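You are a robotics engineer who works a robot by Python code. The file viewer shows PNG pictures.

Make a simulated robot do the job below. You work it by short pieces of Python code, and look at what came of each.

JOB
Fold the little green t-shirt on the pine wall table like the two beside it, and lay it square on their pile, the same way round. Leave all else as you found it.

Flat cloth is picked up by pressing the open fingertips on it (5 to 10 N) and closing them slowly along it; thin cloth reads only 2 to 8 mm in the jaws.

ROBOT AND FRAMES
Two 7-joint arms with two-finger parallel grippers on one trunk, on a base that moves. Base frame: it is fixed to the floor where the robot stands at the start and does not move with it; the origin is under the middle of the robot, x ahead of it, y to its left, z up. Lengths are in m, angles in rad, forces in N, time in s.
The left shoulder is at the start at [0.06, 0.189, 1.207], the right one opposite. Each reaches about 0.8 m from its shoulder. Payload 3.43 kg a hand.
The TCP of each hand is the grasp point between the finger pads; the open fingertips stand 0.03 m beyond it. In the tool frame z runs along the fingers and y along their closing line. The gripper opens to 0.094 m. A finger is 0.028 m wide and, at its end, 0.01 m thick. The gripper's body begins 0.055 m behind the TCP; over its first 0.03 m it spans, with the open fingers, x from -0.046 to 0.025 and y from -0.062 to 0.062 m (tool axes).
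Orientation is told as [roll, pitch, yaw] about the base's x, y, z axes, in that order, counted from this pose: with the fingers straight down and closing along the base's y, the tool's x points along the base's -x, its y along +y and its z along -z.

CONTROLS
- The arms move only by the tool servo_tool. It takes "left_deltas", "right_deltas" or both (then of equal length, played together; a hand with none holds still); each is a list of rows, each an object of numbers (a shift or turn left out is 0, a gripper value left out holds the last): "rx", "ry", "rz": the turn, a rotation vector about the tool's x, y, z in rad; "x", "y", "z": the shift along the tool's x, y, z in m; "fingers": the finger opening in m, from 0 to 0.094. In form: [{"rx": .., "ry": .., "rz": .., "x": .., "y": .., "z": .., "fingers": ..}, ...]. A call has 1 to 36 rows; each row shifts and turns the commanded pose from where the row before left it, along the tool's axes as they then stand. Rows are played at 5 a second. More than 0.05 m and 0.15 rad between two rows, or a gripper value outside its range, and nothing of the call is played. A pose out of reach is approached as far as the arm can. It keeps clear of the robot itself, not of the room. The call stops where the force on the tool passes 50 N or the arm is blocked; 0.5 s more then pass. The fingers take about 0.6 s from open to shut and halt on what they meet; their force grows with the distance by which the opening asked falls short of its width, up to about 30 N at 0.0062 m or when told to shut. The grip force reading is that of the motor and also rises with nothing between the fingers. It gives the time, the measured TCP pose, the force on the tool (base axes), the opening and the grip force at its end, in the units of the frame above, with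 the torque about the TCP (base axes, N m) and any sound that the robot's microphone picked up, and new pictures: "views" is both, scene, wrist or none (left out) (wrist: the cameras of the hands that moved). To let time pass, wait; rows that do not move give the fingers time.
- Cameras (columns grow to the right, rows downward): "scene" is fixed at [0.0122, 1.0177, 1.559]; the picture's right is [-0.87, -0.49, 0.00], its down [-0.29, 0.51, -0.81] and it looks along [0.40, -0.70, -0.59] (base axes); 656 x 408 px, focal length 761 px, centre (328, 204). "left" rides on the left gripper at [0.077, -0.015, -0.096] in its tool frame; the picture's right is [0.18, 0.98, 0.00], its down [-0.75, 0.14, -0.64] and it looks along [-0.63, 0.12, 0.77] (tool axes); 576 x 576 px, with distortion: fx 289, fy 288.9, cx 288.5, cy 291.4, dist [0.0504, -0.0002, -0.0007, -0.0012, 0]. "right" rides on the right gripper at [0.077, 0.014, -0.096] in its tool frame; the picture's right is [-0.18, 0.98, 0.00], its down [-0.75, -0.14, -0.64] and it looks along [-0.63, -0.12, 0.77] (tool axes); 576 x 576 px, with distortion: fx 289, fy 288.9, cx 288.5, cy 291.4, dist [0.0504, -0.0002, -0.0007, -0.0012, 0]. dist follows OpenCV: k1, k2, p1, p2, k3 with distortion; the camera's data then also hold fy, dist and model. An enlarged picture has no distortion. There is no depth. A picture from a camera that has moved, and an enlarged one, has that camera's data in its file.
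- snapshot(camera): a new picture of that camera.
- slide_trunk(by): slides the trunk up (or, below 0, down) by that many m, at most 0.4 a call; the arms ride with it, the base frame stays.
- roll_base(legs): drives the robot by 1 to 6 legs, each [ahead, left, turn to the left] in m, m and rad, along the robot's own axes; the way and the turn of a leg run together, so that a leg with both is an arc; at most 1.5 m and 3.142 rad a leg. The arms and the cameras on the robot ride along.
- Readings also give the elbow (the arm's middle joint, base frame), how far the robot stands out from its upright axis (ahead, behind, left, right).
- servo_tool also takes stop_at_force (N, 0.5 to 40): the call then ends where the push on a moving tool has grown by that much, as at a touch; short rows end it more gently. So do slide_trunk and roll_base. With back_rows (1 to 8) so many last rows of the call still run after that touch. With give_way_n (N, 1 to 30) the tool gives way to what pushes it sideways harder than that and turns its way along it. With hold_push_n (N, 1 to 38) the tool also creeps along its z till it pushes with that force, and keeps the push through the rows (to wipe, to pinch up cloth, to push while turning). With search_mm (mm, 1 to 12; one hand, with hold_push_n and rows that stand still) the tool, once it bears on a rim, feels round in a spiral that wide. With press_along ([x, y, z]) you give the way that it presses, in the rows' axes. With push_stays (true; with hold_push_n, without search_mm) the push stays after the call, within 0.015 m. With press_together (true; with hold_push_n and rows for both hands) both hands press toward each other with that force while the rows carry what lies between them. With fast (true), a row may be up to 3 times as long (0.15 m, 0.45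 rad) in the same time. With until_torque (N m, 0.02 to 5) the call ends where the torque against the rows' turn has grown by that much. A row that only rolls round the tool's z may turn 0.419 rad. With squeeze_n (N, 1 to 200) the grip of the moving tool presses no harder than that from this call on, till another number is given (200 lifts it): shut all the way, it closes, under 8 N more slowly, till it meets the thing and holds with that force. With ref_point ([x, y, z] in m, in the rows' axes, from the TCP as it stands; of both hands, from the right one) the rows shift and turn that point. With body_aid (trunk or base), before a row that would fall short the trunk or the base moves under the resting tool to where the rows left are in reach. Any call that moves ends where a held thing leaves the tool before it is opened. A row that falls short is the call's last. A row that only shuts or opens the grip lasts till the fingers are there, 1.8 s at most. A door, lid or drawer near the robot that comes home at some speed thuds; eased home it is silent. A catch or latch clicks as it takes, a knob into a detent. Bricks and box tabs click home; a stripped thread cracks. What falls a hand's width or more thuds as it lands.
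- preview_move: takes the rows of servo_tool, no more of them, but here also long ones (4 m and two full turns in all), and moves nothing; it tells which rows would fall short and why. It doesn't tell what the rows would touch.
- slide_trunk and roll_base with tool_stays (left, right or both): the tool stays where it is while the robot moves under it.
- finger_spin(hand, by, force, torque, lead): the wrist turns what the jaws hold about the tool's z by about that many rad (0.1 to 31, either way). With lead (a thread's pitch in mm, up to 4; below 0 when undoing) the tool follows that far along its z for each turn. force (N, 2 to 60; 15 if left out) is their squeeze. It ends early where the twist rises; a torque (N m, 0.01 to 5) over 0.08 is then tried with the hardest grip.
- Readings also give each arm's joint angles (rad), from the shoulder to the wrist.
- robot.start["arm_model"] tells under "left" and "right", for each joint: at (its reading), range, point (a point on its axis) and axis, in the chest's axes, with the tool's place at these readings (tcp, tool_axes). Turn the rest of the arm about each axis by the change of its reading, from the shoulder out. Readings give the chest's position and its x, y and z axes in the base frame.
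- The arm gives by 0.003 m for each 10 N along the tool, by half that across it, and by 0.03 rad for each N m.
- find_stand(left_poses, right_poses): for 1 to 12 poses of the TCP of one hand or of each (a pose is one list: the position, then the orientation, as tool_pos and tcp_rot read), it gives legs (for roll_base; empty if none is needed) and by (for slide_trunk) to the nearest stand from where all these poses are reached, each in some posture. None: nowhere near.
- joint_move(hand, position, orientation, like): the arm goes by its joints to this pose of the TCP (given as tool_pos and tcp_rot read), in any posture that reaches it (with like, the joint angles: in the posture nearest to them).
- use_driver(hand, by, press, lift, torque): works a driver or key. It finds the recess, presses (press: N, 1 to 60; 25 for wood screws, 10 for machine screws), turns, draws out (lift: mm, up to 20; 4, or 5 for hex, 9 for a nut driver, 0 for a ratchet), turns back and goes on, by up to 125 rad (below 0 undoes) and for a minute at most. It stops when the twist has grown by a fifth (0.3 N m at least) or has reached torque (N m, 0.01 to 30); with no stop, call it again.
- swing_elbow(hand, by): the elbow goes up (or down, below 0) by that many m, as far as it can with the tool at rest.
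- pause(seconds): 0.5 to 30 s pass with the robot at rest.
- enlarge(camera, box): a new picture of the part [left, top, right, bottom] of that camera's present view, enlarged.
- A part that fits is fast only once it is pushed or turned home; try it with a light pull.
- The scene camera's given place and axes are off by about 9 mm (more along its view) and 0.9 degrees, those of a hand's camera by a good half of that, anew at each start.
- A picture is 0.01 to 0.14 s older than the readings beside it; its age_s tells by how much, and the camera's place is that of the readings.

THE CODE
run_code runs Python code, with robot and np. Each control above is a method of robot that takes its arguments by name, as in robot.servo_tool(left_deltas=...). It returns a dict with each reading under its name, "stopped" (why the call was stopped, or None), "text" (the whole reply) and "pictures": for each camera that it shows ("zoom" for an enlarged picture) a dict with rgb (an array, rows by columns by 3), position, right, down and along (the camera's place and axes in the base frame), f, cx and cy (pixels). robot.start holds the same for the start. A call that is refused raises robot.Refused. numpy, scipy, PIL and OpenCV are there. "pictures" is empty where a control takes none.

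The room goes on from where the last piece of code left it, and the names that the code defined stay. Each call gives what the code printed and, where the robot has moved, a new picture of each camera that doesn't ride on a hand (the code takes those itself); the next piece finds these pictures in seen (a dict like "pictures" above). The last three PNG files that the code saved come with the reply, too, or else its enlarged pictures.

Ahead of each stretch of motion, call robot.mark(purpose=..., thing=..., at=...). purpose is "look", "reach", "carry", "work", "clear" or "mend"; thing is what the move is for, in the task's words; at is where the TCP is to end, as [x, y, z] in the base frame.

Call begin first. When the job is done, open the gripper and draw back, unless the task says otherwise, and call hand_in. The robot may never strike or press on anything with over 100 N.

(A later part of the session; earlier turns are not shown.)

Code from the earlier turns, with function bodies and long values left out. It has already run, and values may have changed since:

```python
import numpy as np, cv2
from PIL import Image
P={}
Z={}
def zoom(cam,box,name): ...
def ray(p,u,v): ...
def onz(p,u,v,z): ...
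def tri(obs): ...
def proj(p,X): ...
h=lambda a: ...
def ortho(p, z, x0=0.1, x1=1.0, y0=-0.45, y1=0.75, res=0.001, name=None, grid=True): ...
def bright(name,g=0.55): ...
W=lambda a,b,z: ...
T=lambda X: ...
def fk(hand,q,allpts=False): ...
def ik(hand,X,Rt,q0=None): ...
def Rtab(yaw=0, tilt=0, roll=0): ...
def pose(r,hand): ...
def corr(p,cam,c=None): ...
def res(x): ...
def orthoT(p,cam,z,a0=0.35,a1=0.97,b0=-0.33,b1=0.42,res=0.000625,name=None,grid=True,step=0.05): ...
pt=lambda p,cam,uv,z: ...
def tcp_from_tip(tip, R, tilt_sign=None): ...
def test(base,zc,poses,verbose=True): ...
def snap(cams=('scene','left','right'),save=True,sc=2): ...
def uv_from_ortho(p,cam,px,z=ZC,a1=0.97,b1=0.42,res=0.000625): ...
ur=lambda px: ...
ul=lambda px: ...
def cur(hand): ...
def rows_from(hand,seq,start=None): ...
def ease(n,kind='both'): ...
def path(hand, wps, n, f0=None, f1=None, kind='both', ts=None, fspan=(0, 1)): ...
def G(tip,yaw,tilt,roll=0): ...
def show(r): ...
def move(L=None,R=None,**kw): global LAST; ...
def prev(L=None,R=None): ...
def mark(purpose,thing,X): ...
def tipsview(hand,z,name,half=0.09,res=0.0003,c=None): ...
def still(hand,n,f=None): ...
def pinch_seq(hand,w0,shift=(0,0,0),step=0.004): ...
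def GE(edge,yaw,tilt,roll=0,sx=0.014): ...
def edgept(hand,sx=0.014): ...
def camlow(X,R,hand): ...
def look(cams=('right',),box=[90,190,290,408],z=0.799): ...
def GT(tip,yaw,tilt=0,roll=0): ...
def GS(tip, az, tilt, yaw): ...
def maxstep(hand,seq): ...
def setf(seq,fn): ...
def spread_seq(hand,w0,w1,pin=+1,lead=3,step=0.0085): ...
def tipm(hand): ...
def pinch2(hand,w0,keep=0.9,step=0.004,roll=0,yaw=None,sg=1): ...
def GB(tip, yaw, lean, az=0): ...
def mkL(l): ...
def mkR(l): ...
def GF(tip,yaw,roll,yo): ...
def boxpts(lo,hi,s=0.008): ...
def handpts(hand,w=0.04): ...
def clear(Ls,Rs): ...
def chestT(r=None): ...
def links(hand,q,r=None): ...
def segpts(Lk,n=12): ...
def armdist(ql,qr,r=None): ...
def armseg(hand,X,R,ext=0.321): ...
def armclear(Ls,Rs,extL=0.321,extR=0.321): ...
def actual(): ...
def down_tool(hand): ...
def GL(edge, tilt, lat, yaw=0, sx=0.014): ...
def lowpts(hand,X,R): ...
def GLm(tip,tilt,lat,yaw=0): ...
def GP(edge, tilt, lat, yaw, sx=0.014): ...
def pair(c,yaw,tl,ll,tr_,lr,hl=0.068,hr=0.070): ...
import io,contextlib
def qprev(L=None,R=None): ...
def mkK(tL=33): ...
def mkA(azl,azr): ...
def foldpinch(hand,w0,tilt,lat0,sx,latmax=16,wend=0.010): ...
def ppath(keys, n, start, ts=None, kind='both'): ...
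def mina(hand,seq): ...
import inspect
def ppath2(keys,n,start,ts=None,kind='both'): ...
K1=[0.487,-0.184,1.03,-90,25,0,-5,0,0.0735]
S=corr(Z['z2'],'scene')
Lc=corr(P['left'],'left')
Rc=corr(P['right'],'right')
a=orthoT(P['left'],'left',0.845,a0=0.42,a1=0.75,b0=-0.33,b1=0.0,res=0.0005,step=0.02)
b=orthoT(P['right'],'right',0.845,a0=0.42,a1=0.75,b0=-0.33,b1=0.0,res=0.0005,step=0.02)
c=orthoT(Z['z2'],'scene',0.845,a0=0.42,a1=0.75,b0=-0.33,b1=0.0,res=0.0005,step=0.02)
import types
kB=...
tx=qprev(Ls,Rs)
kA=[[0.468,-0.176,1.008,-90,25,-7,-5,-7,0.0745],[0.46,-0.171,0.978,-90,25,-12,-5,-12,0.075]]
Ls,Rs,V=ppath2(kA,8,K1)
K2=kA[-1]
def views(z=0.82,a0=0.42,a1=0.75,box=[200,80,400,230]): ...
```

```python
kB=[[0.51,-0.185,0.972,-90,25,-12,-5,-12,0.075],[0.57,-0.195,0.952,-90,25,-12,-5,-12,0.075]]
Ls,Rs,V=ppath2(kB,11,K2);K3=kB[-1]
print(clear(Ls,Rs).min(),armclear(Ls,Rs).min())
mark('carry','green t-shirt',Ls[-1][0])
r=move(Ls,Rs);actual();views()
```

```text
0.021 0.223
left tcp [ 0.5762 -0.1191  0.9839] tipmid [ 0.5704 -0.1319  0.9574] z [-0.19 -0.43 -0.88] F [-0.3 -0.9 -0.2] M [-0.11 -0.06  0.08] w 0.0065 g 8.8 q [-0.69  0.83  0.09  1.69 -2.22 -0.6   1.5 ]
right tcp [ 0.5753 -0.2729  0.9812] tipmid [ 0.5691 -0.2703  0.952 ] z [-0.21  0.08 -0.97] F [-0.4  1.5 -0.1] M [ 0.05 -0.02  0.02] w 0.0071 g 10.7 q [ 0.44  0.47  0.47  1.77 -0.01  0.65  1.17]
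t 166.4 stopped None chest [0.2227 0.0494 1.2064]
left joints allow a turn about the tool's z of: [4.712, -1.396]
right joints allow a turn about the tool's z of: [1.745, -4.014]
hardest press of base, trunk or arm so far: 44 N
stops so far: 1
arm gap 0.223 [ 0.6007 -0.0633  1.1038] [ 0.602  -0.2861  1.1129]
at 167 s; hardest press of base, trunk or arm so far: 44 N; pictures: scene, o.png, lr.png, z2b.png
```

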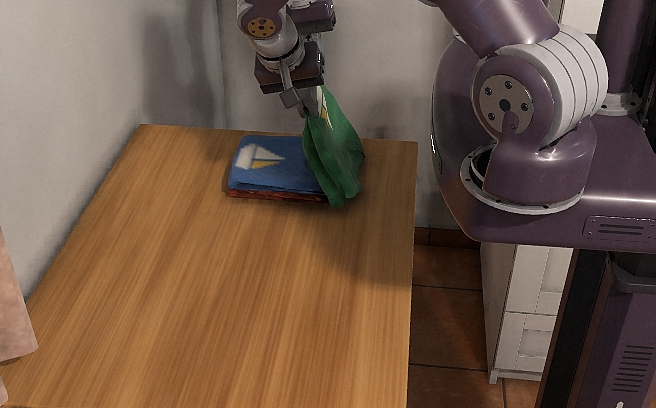

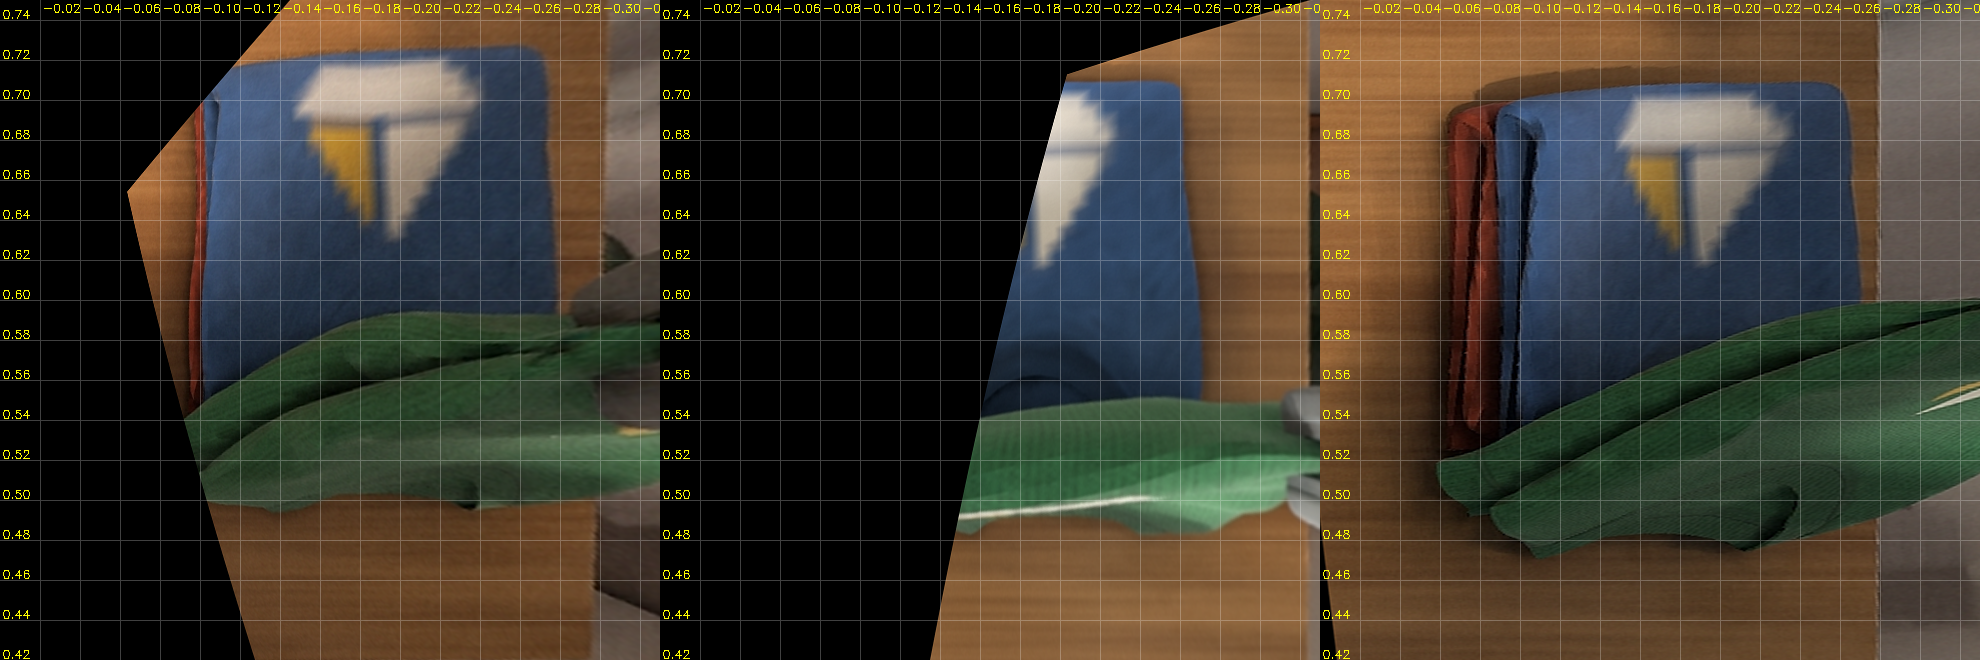

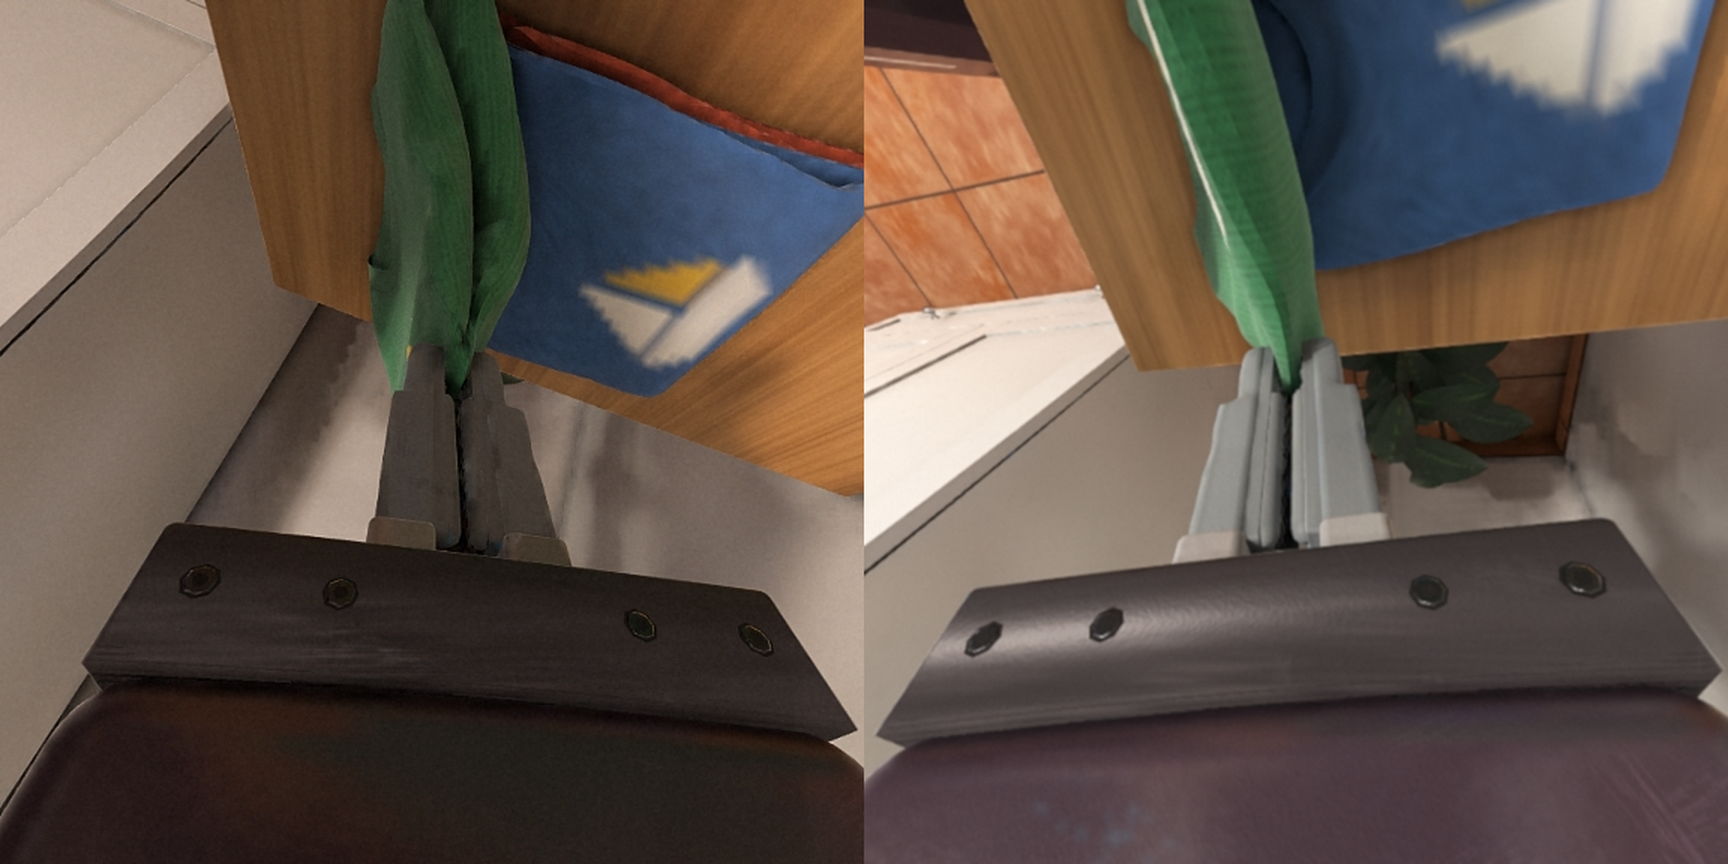

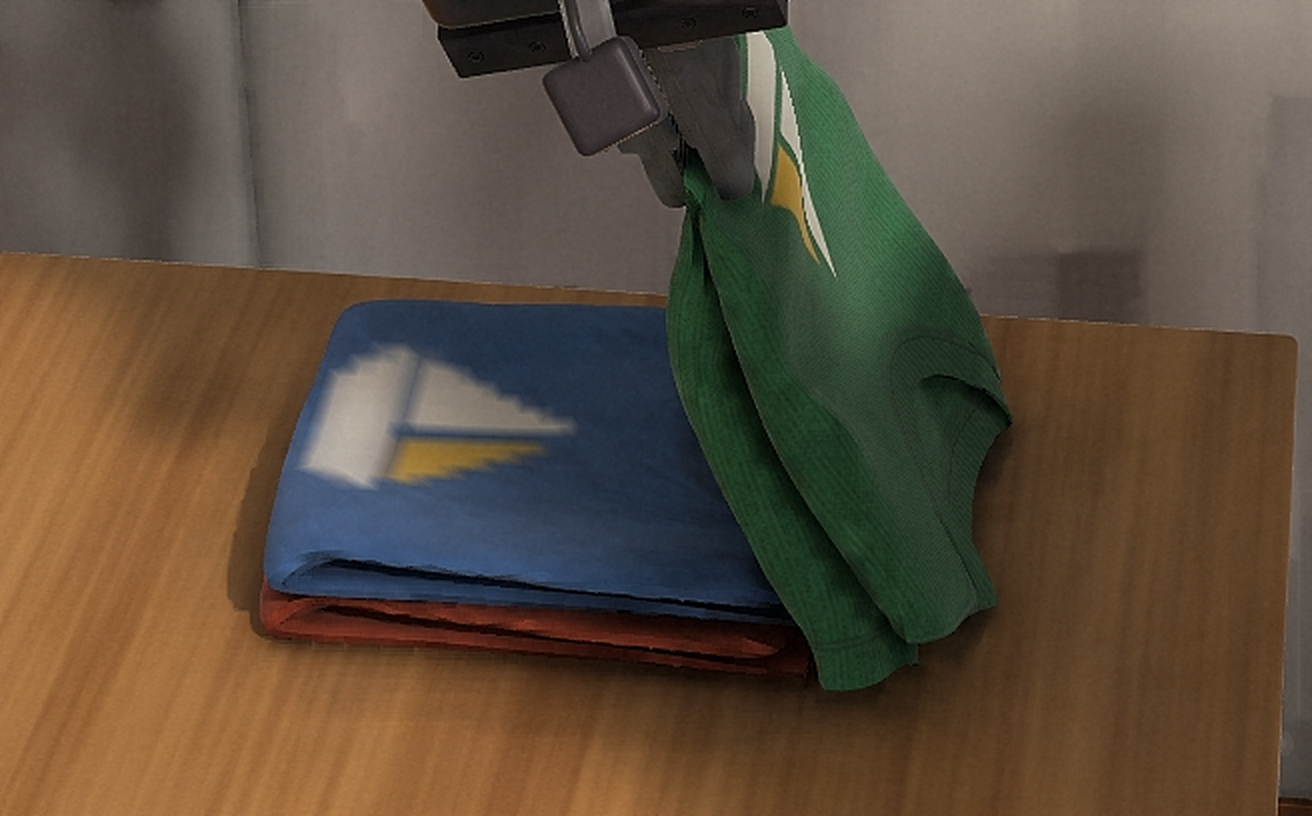

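```python
kC=[[0.622,-0.192,0.918,-90,25,-11,-5,-11,0.0745],[0.662,-0.188,0.876,-90,25,-9,-5,-9,0.0735]]
Ls,Rs,V=ppath2(kC,11,K3);K4=kC[-1]
print(clear(Ls,Rs).min(),armclear(Ls,Rs).min());tx=qprev(Ls,Rs);print(tx)
assert 'every row is in reach' in tx
mark('carry','green t-shirt',Ls[-1][0])
r=move(Ls,Rs);actual();views(z=0.835,a0=0.44,a1=0.77)
```

```text
0.018 0.234
every row is in reach
left tcp [ 0.6681 -0.1146  0.9087] tipmid [ 0.6639 -0.1271  0.8818] z [-0.14 -0.42 -0.9 ] F [-0.6  0.2  0.3] M [-0.04 -0.05  0.06] w 0.0065 g 8.9 q [-0.58  1.18  0.02  1.31 -2.37 -0.66  1.55]
right tcp [ 0.6676 -0.2641  0.9054] tipmid [ 0.6628 -0.2615  0.8759] z [-0.16  0.09 -0.98] F [-0.1  0.3  0. ] M [0.01 0.03 0.03] w 0.0071 g 10.5 q [0.35 0.84 0.41 1.4  0.05 0.67 1.2 ]
t 169.3 stopped None chest [0.2232 0.0492 1.2064]
left joints allow a turn about the tool's z of: [4.712, -1.396]
right joints allow a turn about the tool's z of: [1.745, -4.189]
hardest press of base, trunk or arm so far: 44 N
stops so far: 1
arm gap 0.218 [ 0.6862 -0.0598  1.0314] [ 0.6881 -0.2774  1.0392]
at 169 s; hardest press of base, trunk or arm so far: 44 N; pictures: scene, o.png, lr.png, z2b.png
```

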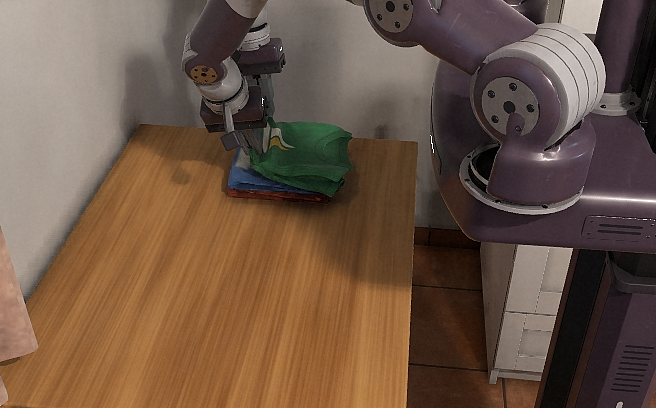

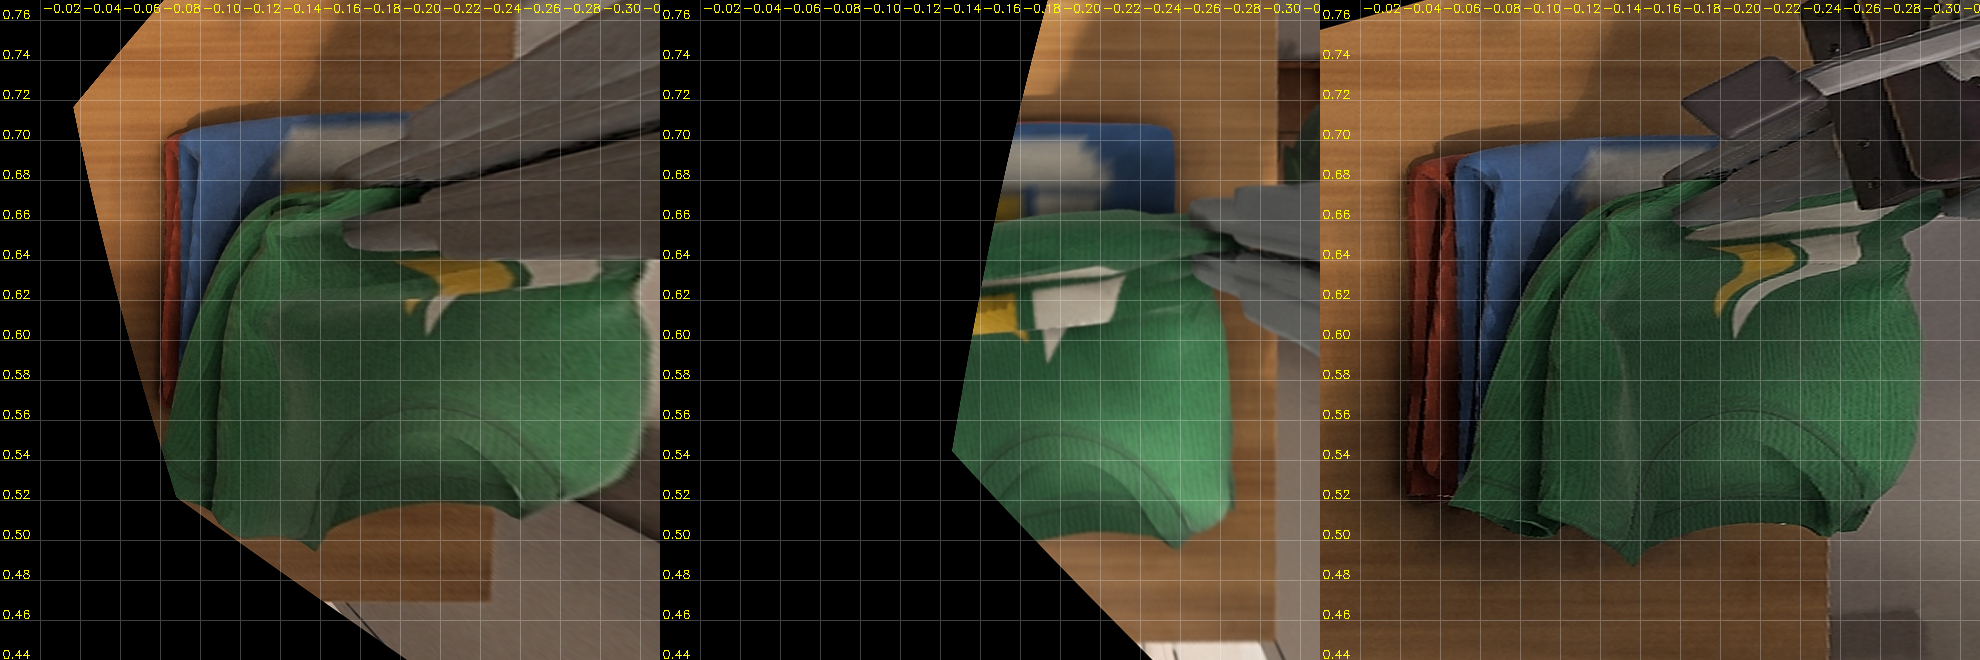

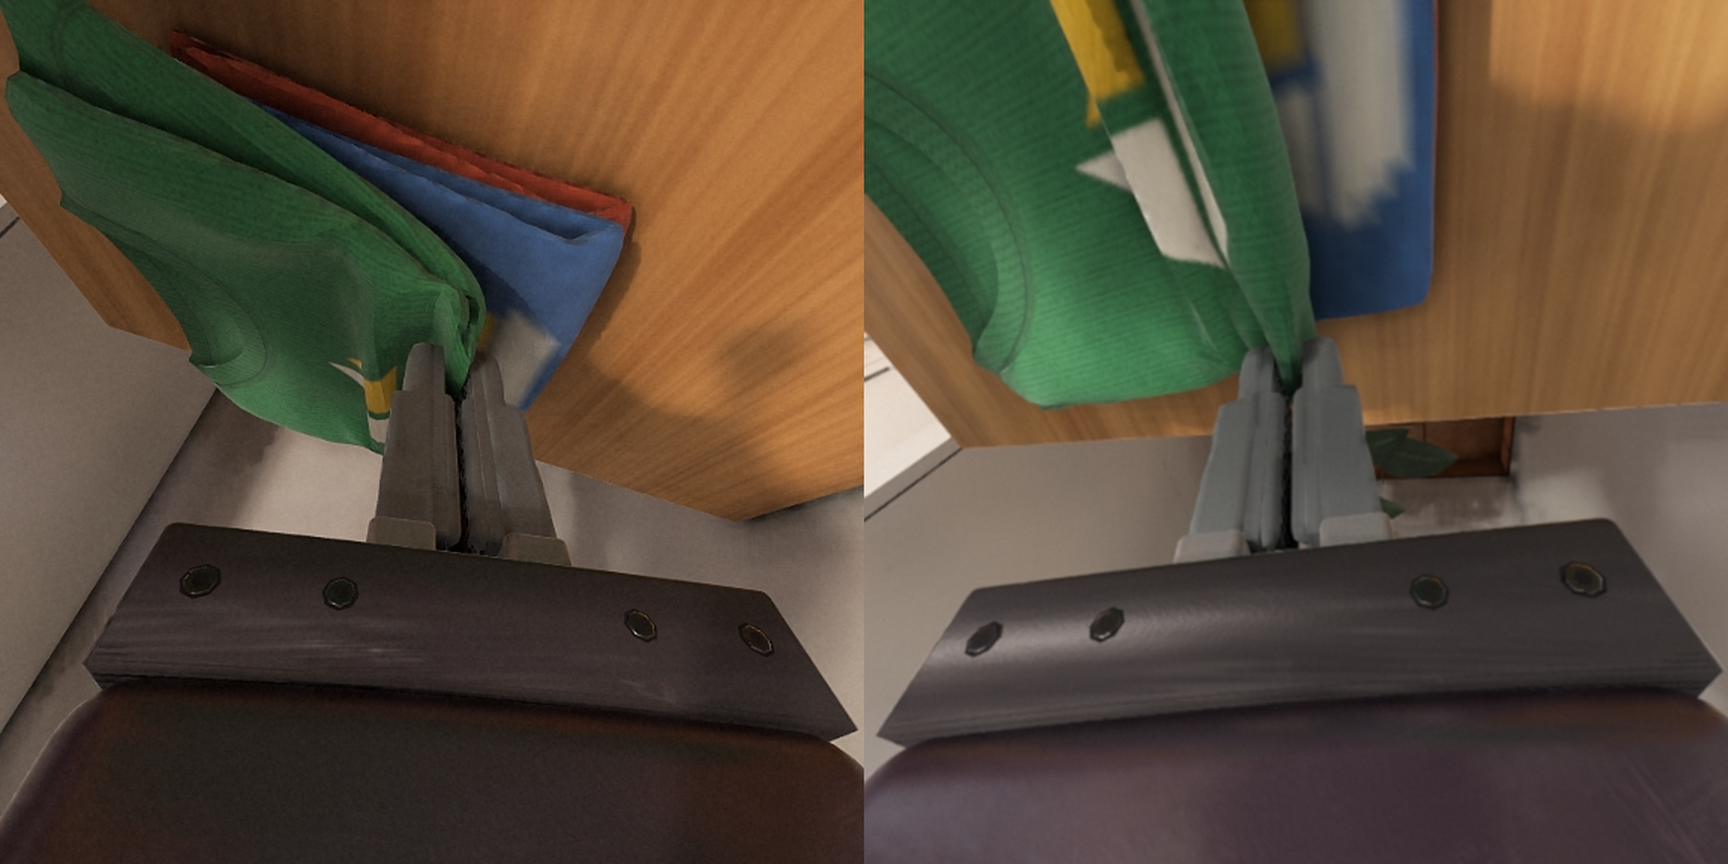

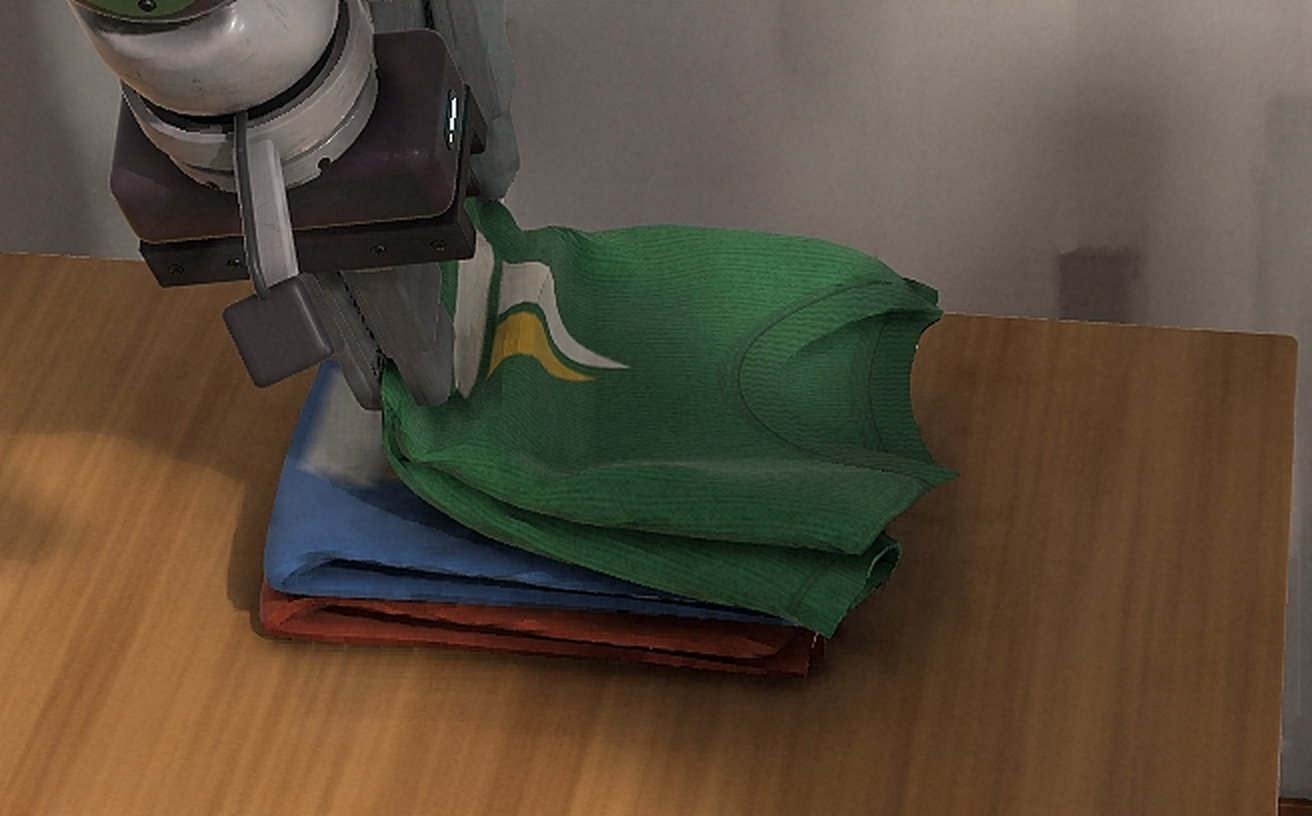

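```python
for lat in(-20,-16,-13,-10):
    kD=[[0.678,-0.184,0.858,-90,25,(lat-9)/2,-5,(lat-9)/2,0.073],[0.686,-0.182,0.846,-90,25,lat,-5,lat,0.0725]]
    Ls,Rs,V=ppath2(kD,7,K4);tx=qprev(Ls,Rs);print(lat,clear(Ls,Rs).min(),armclear(Ls,Rs).min(),tx[:400])
    if 'every row is in reach' in tx: break
print(robot.start['arm_model']['left'])
```

```text
-20 0.016 0.24 every row is in reach
{'at': [0.83374, 0.45221, 0.45448, 1.81008, 0.00419, 0.43319, -0.84212], 'range': [[-2.25147, 2.25147], [-0.31416, 2.70526], [-0.45379, 1.65806], [0.03491, 2.56563], [-2.86234, 2.86234], [-2.00713, 0.95993], [-3.00197, 3.00197]], 'point': [[0.0587, 0.1872, -0.0992], [0.0586, 0.187, 0.0008], [0.105, 0.2382, 0.1437], [0.2034, 0.3465, 0.2145], [0.2487, 0.3964, 0.1501], [0.2998, 0.4527, -0.0174], [0.2996, 0.4523, -0.0874]], 'axis': [[-0.0012, -0.0015, 1.0], [-0.7404, 0.6722, 0.0001], [-0.7404, 0.6722, 0.0001], [-0.7404, 0.6722, 0.0001], [-0.2781, -0.3065, 0.9103], [-0.7429, 0.6694, -0.0016], [0.0031, 0.0059, 1.0]], 'slides': [False, False, False, False, False, False, False], 'tcp': [0.2992, 0.4515, -0.2224], 'tool_axes': [[-1.0, 0.0046, 0.0031], [0.0046, 1.0, -0.0059], [-0.0031, -0.0059, -1.0]]}
at 169 s; hardest press of base, trunk or arm so far: 44 N; pictures: scene
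```

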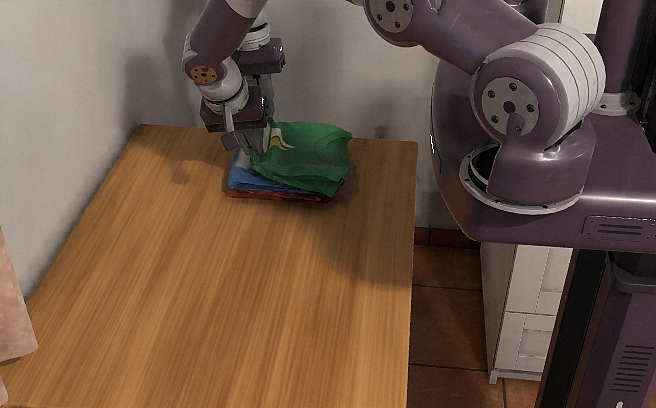

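```python
for lat in(-40,-35,-30,-25,-20):
    kD=[[0.679,-0.184,0.860,-90,25,(lat-9)/2,-5,(lat-9)/2,0.073],[0.689,-0.182,0.846,-90,25,lat,-5,lat,0.0725]]
    Ls,Rs,V=ppath2(kD,8,K4);tx=qprev(Ls,Rs);print(lat,clear(Ls,Rs).min(),armclear(Ls,Rs).min(),tx[:600])
    if 'every row is in reach' in tx: break
```

```text
-40 0.016 0.24 left hand would fall short: row 6, 7, 8 (row 6: the arm is stretched; short by 0.006 m and 0.052 rad; no clear posture reaches the last pose from here; it does with the base 0.071 m ahead and -0.071 to the left; it does with the tool turned by [0.314, -0.384, 0.175] rad about the base axes; with body_aid the robot looks for a place from which the rows are in reach)
right hand would fall short: row 4, 5, 6, 7, 8 (row 4: joint 6 at its end (1 is at the shoulder); short by 0.004 m and 0.035 rad; no clear posture reaches the last pose from here; it does with the base 0.2 m ahead and 0.0 to the lef
-35 0.016 0.24 left hand would fall short: row 7, 8 (row 7: the arm is stretched; short by 0.008 m and 0.07 rad; the last pose is in reach with the trunk moved by -0.15 m; with body_aid the robot looks for a place from which the rows are in reach)
right hand would fall short: row 5, 6, 7, 8 (row 5: joint 6 at its end (1 is at the shoulder); short by 0.009 m and 0.07 rad; no clear posture reaches the last pose from here; it does with the base 0.2 m ahead and 0.0 to the left; it does with the tool turned by [0.401, -0.227, -0.244] rad about the base axes; with body_aid the robot looks for a place from which th
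-30 0.016 0.24 left hand would fall short: row 8 (row 8: the arm is stretched; short by 0.005 m and 0.035 rad; the last pose is in reach with the trunk moved by -0.05 m; with body_aid the robot looks for a place from which the rows are in reach)
right hand would fall short: row 5, 6, 7, 8 (row 5: joint 6 at its end (1 is at the shoulder); short by 0.005 m and 0.035 rad; no clear posture reaches the last pose from here; it does with the base 0.1 m ahead and 0.0 to the left; it does with the tool turned by [0.087, -0.244, -0.017] rad about the base axes; with body_aid the robot looks for a place from which the
-25 0.016 0.24 right hand would fall short: row 6, 7, 8 (row 6: joint 6 at its end (1 is at the shoulder); short by 0.005 m and 0.035 rad; no clear posture reaches the last pose from here; it does with the base 0.1 m ahead and 0.0 to the left; it does with the tool turned by [0.227, -0.105, -0.087] rad about the base axes; with body_aid the robot looks for a place from which the rows are in reach)
-20 0.016 0.24 every row is in reach
at 169 s; hardest press of base, trunk or arm so far: 44 N; pictures: scene
```

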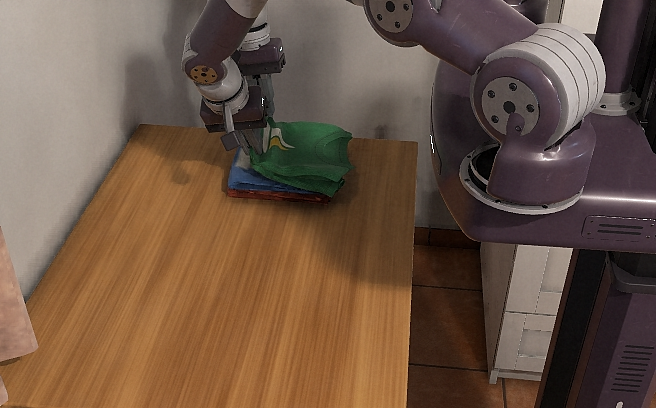

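```python
lat=-18
kD=[[0.678,-0.184,0.859,-90,25,(lat-9)/2,-5,(lat-9)/2,0.073],[0.687,-0.182,0.845,-90,25,lat,-5,lat,0.0725]]
Ls,Rs,V=ppath2(kD,7,K4);K5=kD[-1];tx=qprev(Ls,Rs);assert 'every row is in reach' in tx
mark('carry','green t-shirt',Ls[-1][0])
r=move(Ls,Rs);actual();views(z=0.84,a0=0.44,a1=0.77)
```

```text
left tcp [ 0.6962 -0.1092  0.877 ] tipmid [ 0.6879 -0.1221  0.8512] z [-0.28 -0.43 -0.86] F [-0.5  0.3  1.2] M [-0.08 -0.    0.05] w 0.0065 g 9.0 q [-0.52  1.48 -0.09  0.95 -2.48 -0.96  1.71]
right tcp [ 0.696  -0.2576  0.8761] tipmid [ 0.6865 -0.2549  0.8478] z [-0.32  0.09 -0.94] F [-1.4 -1.3  7.8] M [0.03 0.2  0.05] w 0.0081 g 14.6 q [ 0.3   1.13  0.27  1.1  -0.    0.97  1.3 ]
t 171.2 stopped None chest [0.2228 0.0496 1.2065]
left joints allow a turn about the tool's z of: [4.712, -1.222]
right joints allow a turn about the tool's z of: [1.571, -4.189]
hardest press of base, trunk or arm so far: 44 N
stops so far: 1
arm gap 0.219 [ 0.7327 -0.0527  0.994 ] [ 0.7376 -0.2711  1.0042]
at 171 s; hardest press of base, trunk or arm so far: 44 N; pictures: scene, o.png, lr.png, z2b.png
```

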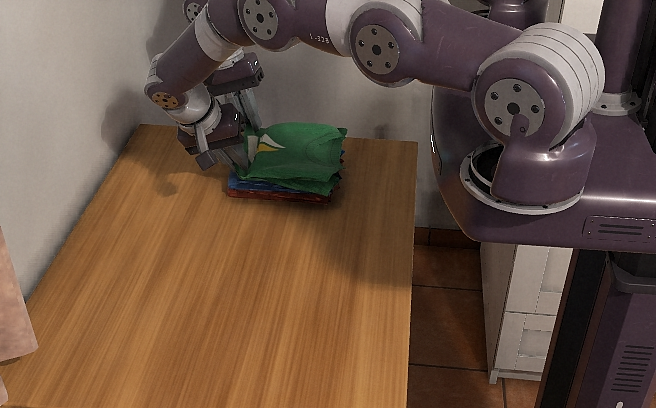

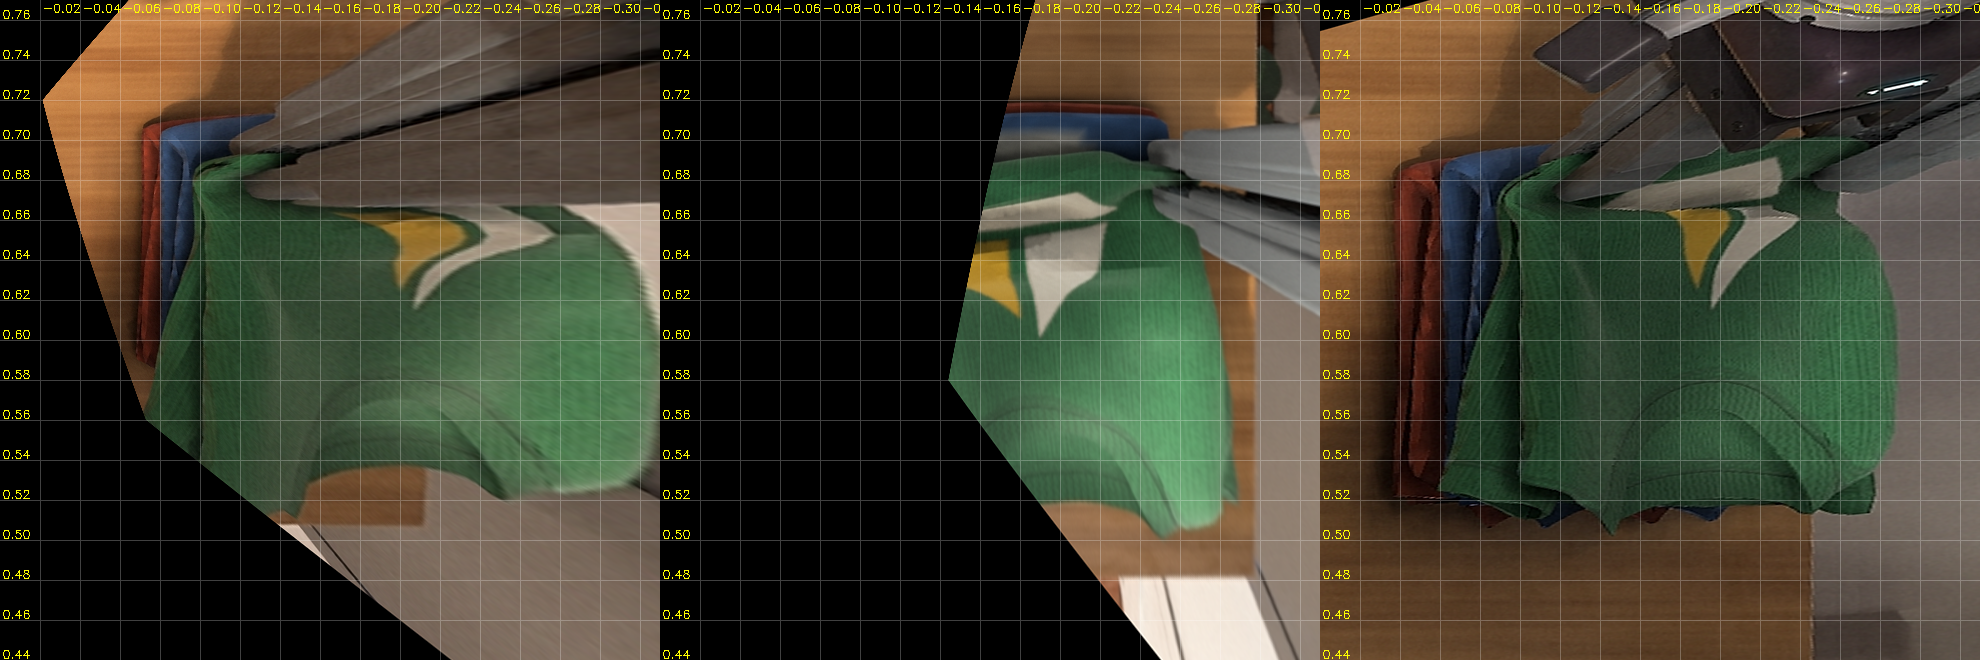

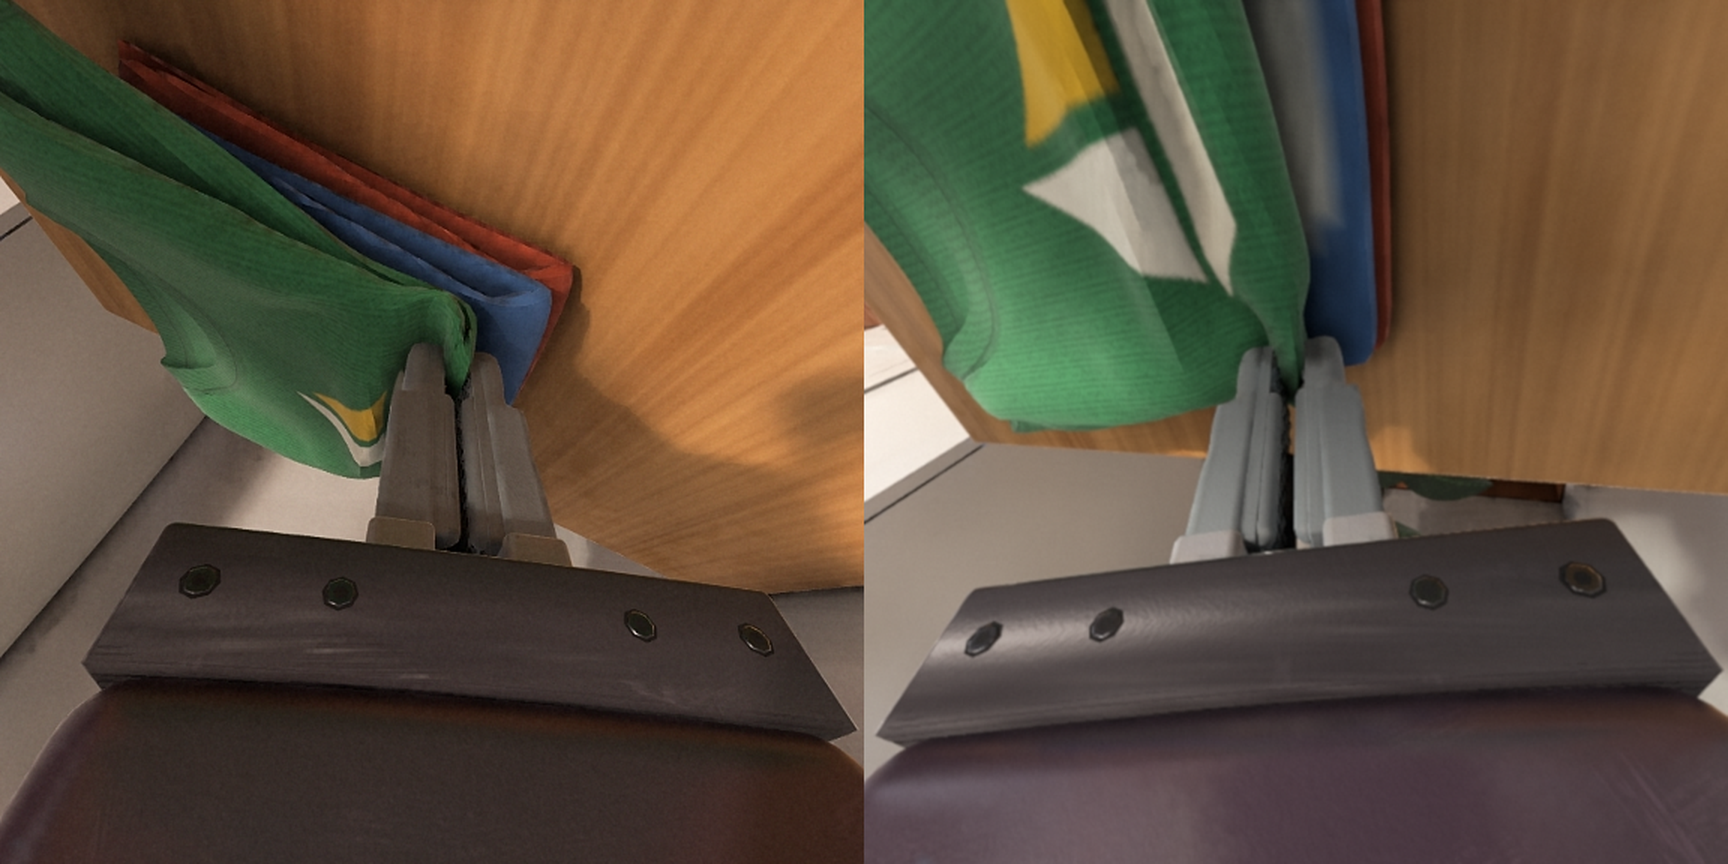

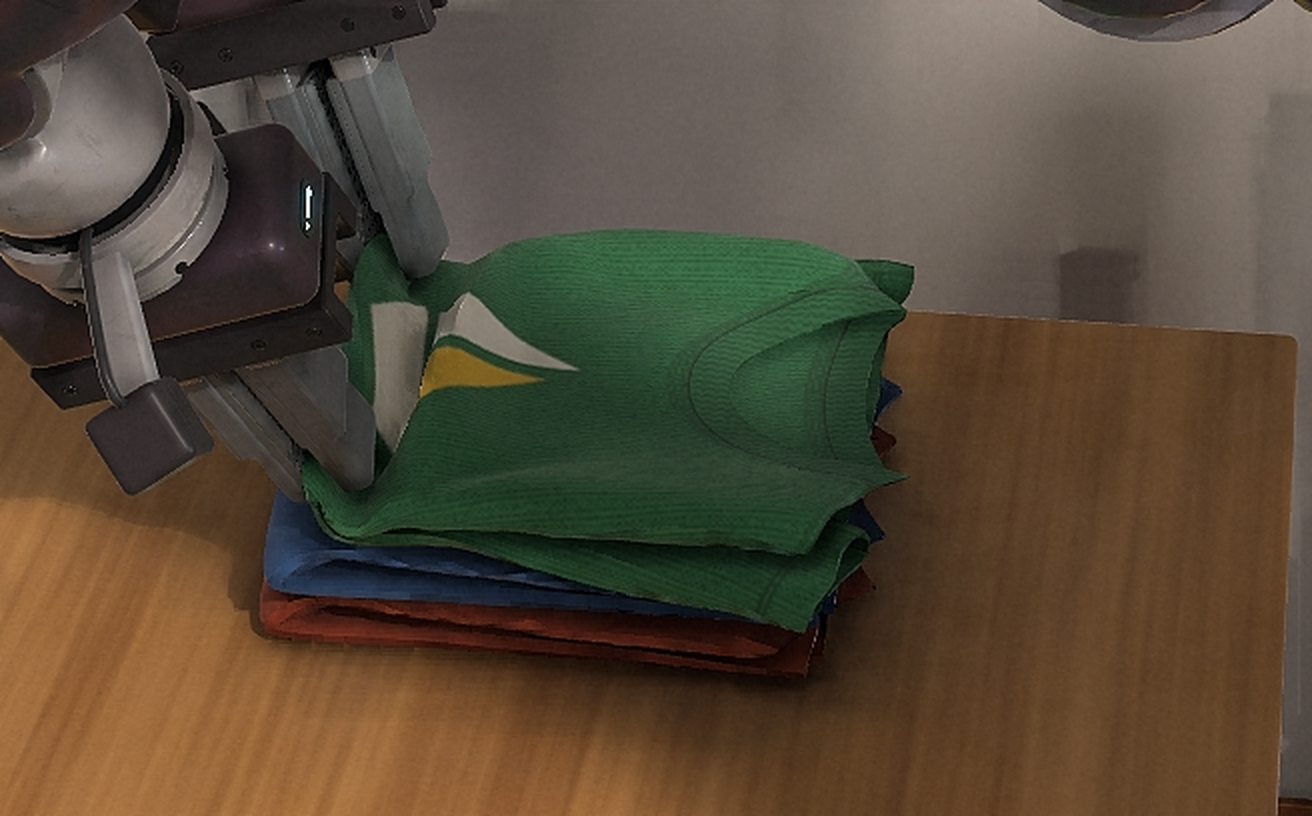

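```python
kE=[[0.690,-0.182,0.849,-90,25,-15,-5,-15,0.0725],[0.701,-0.182,0.8515,-90,25,-7,-5,-7,0.0725],[0.706,-0.182,0.885,-90,25,-4,-5,-4,0.0725]]
Ls,Rs,V=ppath2(kE,11,K5,ts=[0,0.2,0.6,1],kind='lin');K6=kE[-1]
fs=[None,None,0.011,0.015,0.020,0.025,0.03,0.03,0.03,0.03,0.03]
Ls=[(x,R_,f) for (x,R_,_),f in zip(Ls,fs)];Rs=[(x,R_,f) for (x,R_,_),f in zip(Rs,fs)]
print(np.c_[V[:,[0,2,5]],[v[0]-(f or 0.007)/2 for v,f in zip(V,fs)]].round(4))
tx=qprev(Ls,Rs);assert 'every row is in reach' in tx
mark('clear','green t-shirt',Ls[-1][0])
r=move(Ls,Rs);actual();views(z=0.85,a0=0.44,a1=0.77)
```

```text
[[  0.6882   0.8472 -16.7237   0.6847]
 [  0.6897   0.8488 -15.3034   0.6862]
 [  0.6917   0.8496 -13.5992   0.6862]
 [  0.6944   0.85   -11.5462   0.6869]
 [  0.6973   0.8504  -9.4788   0.6873]
 [  0.6999   0.851   -7.7411   0.6874]
 [  0.7016   0.8523  -6.606    0.6866]
 [  0.7031   0.8568  -5.6712   0.6881]
 [  0.7043   0.8644  -4.8719   0.6893]
 [  0.7053   0.8741  -4.2881   0.6903]
 [  0.706    0.885   -4.       0.691 ]]
left tcp [ 0.7086 -0.1098  0.9178] tipmid [ 0.7066 -0.1223  0.8906] z [-0.07 -0.41 -0.91] F [-0.1  0.4  0.3] M [-0.03 -0.01  0.01] w 0.0295 g 0.0 q [-0.55  1.22 -0.01  1.21 -2.46 -0.67  1.6 ]
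right tcp [ 0.708  -0.2565  0.9123] tipmid [ 0.706  -0.254   0.8825] z [-0.07  0.09 -0.99] F [0.2 0.  0. ] M [-0.    0.02  0.  ] w 0.0298 g 0.0 q [0.32 0.86 0.38 1.33 0.1  0.65 1.19]
t 173.8 stopped None chest [0.2233 0.0495 1.2064]
left joints allow a turn about the tool's z of: [4.712, -1.396]
right joints allow a turn about the tool's z of: [1.745, -4.189]
hardest press of base, trunk or arm so far: 44 N
stops so far: 1
arm gap 0.215 [ 0.7165 -0.0553  1.0408] [ 0.7151 -0.2698  1.0466]
at 174 s; hardest press of base, trunk or arm so far: 44 N; pictures: scene, o.png, lr.png, z2b.png
```

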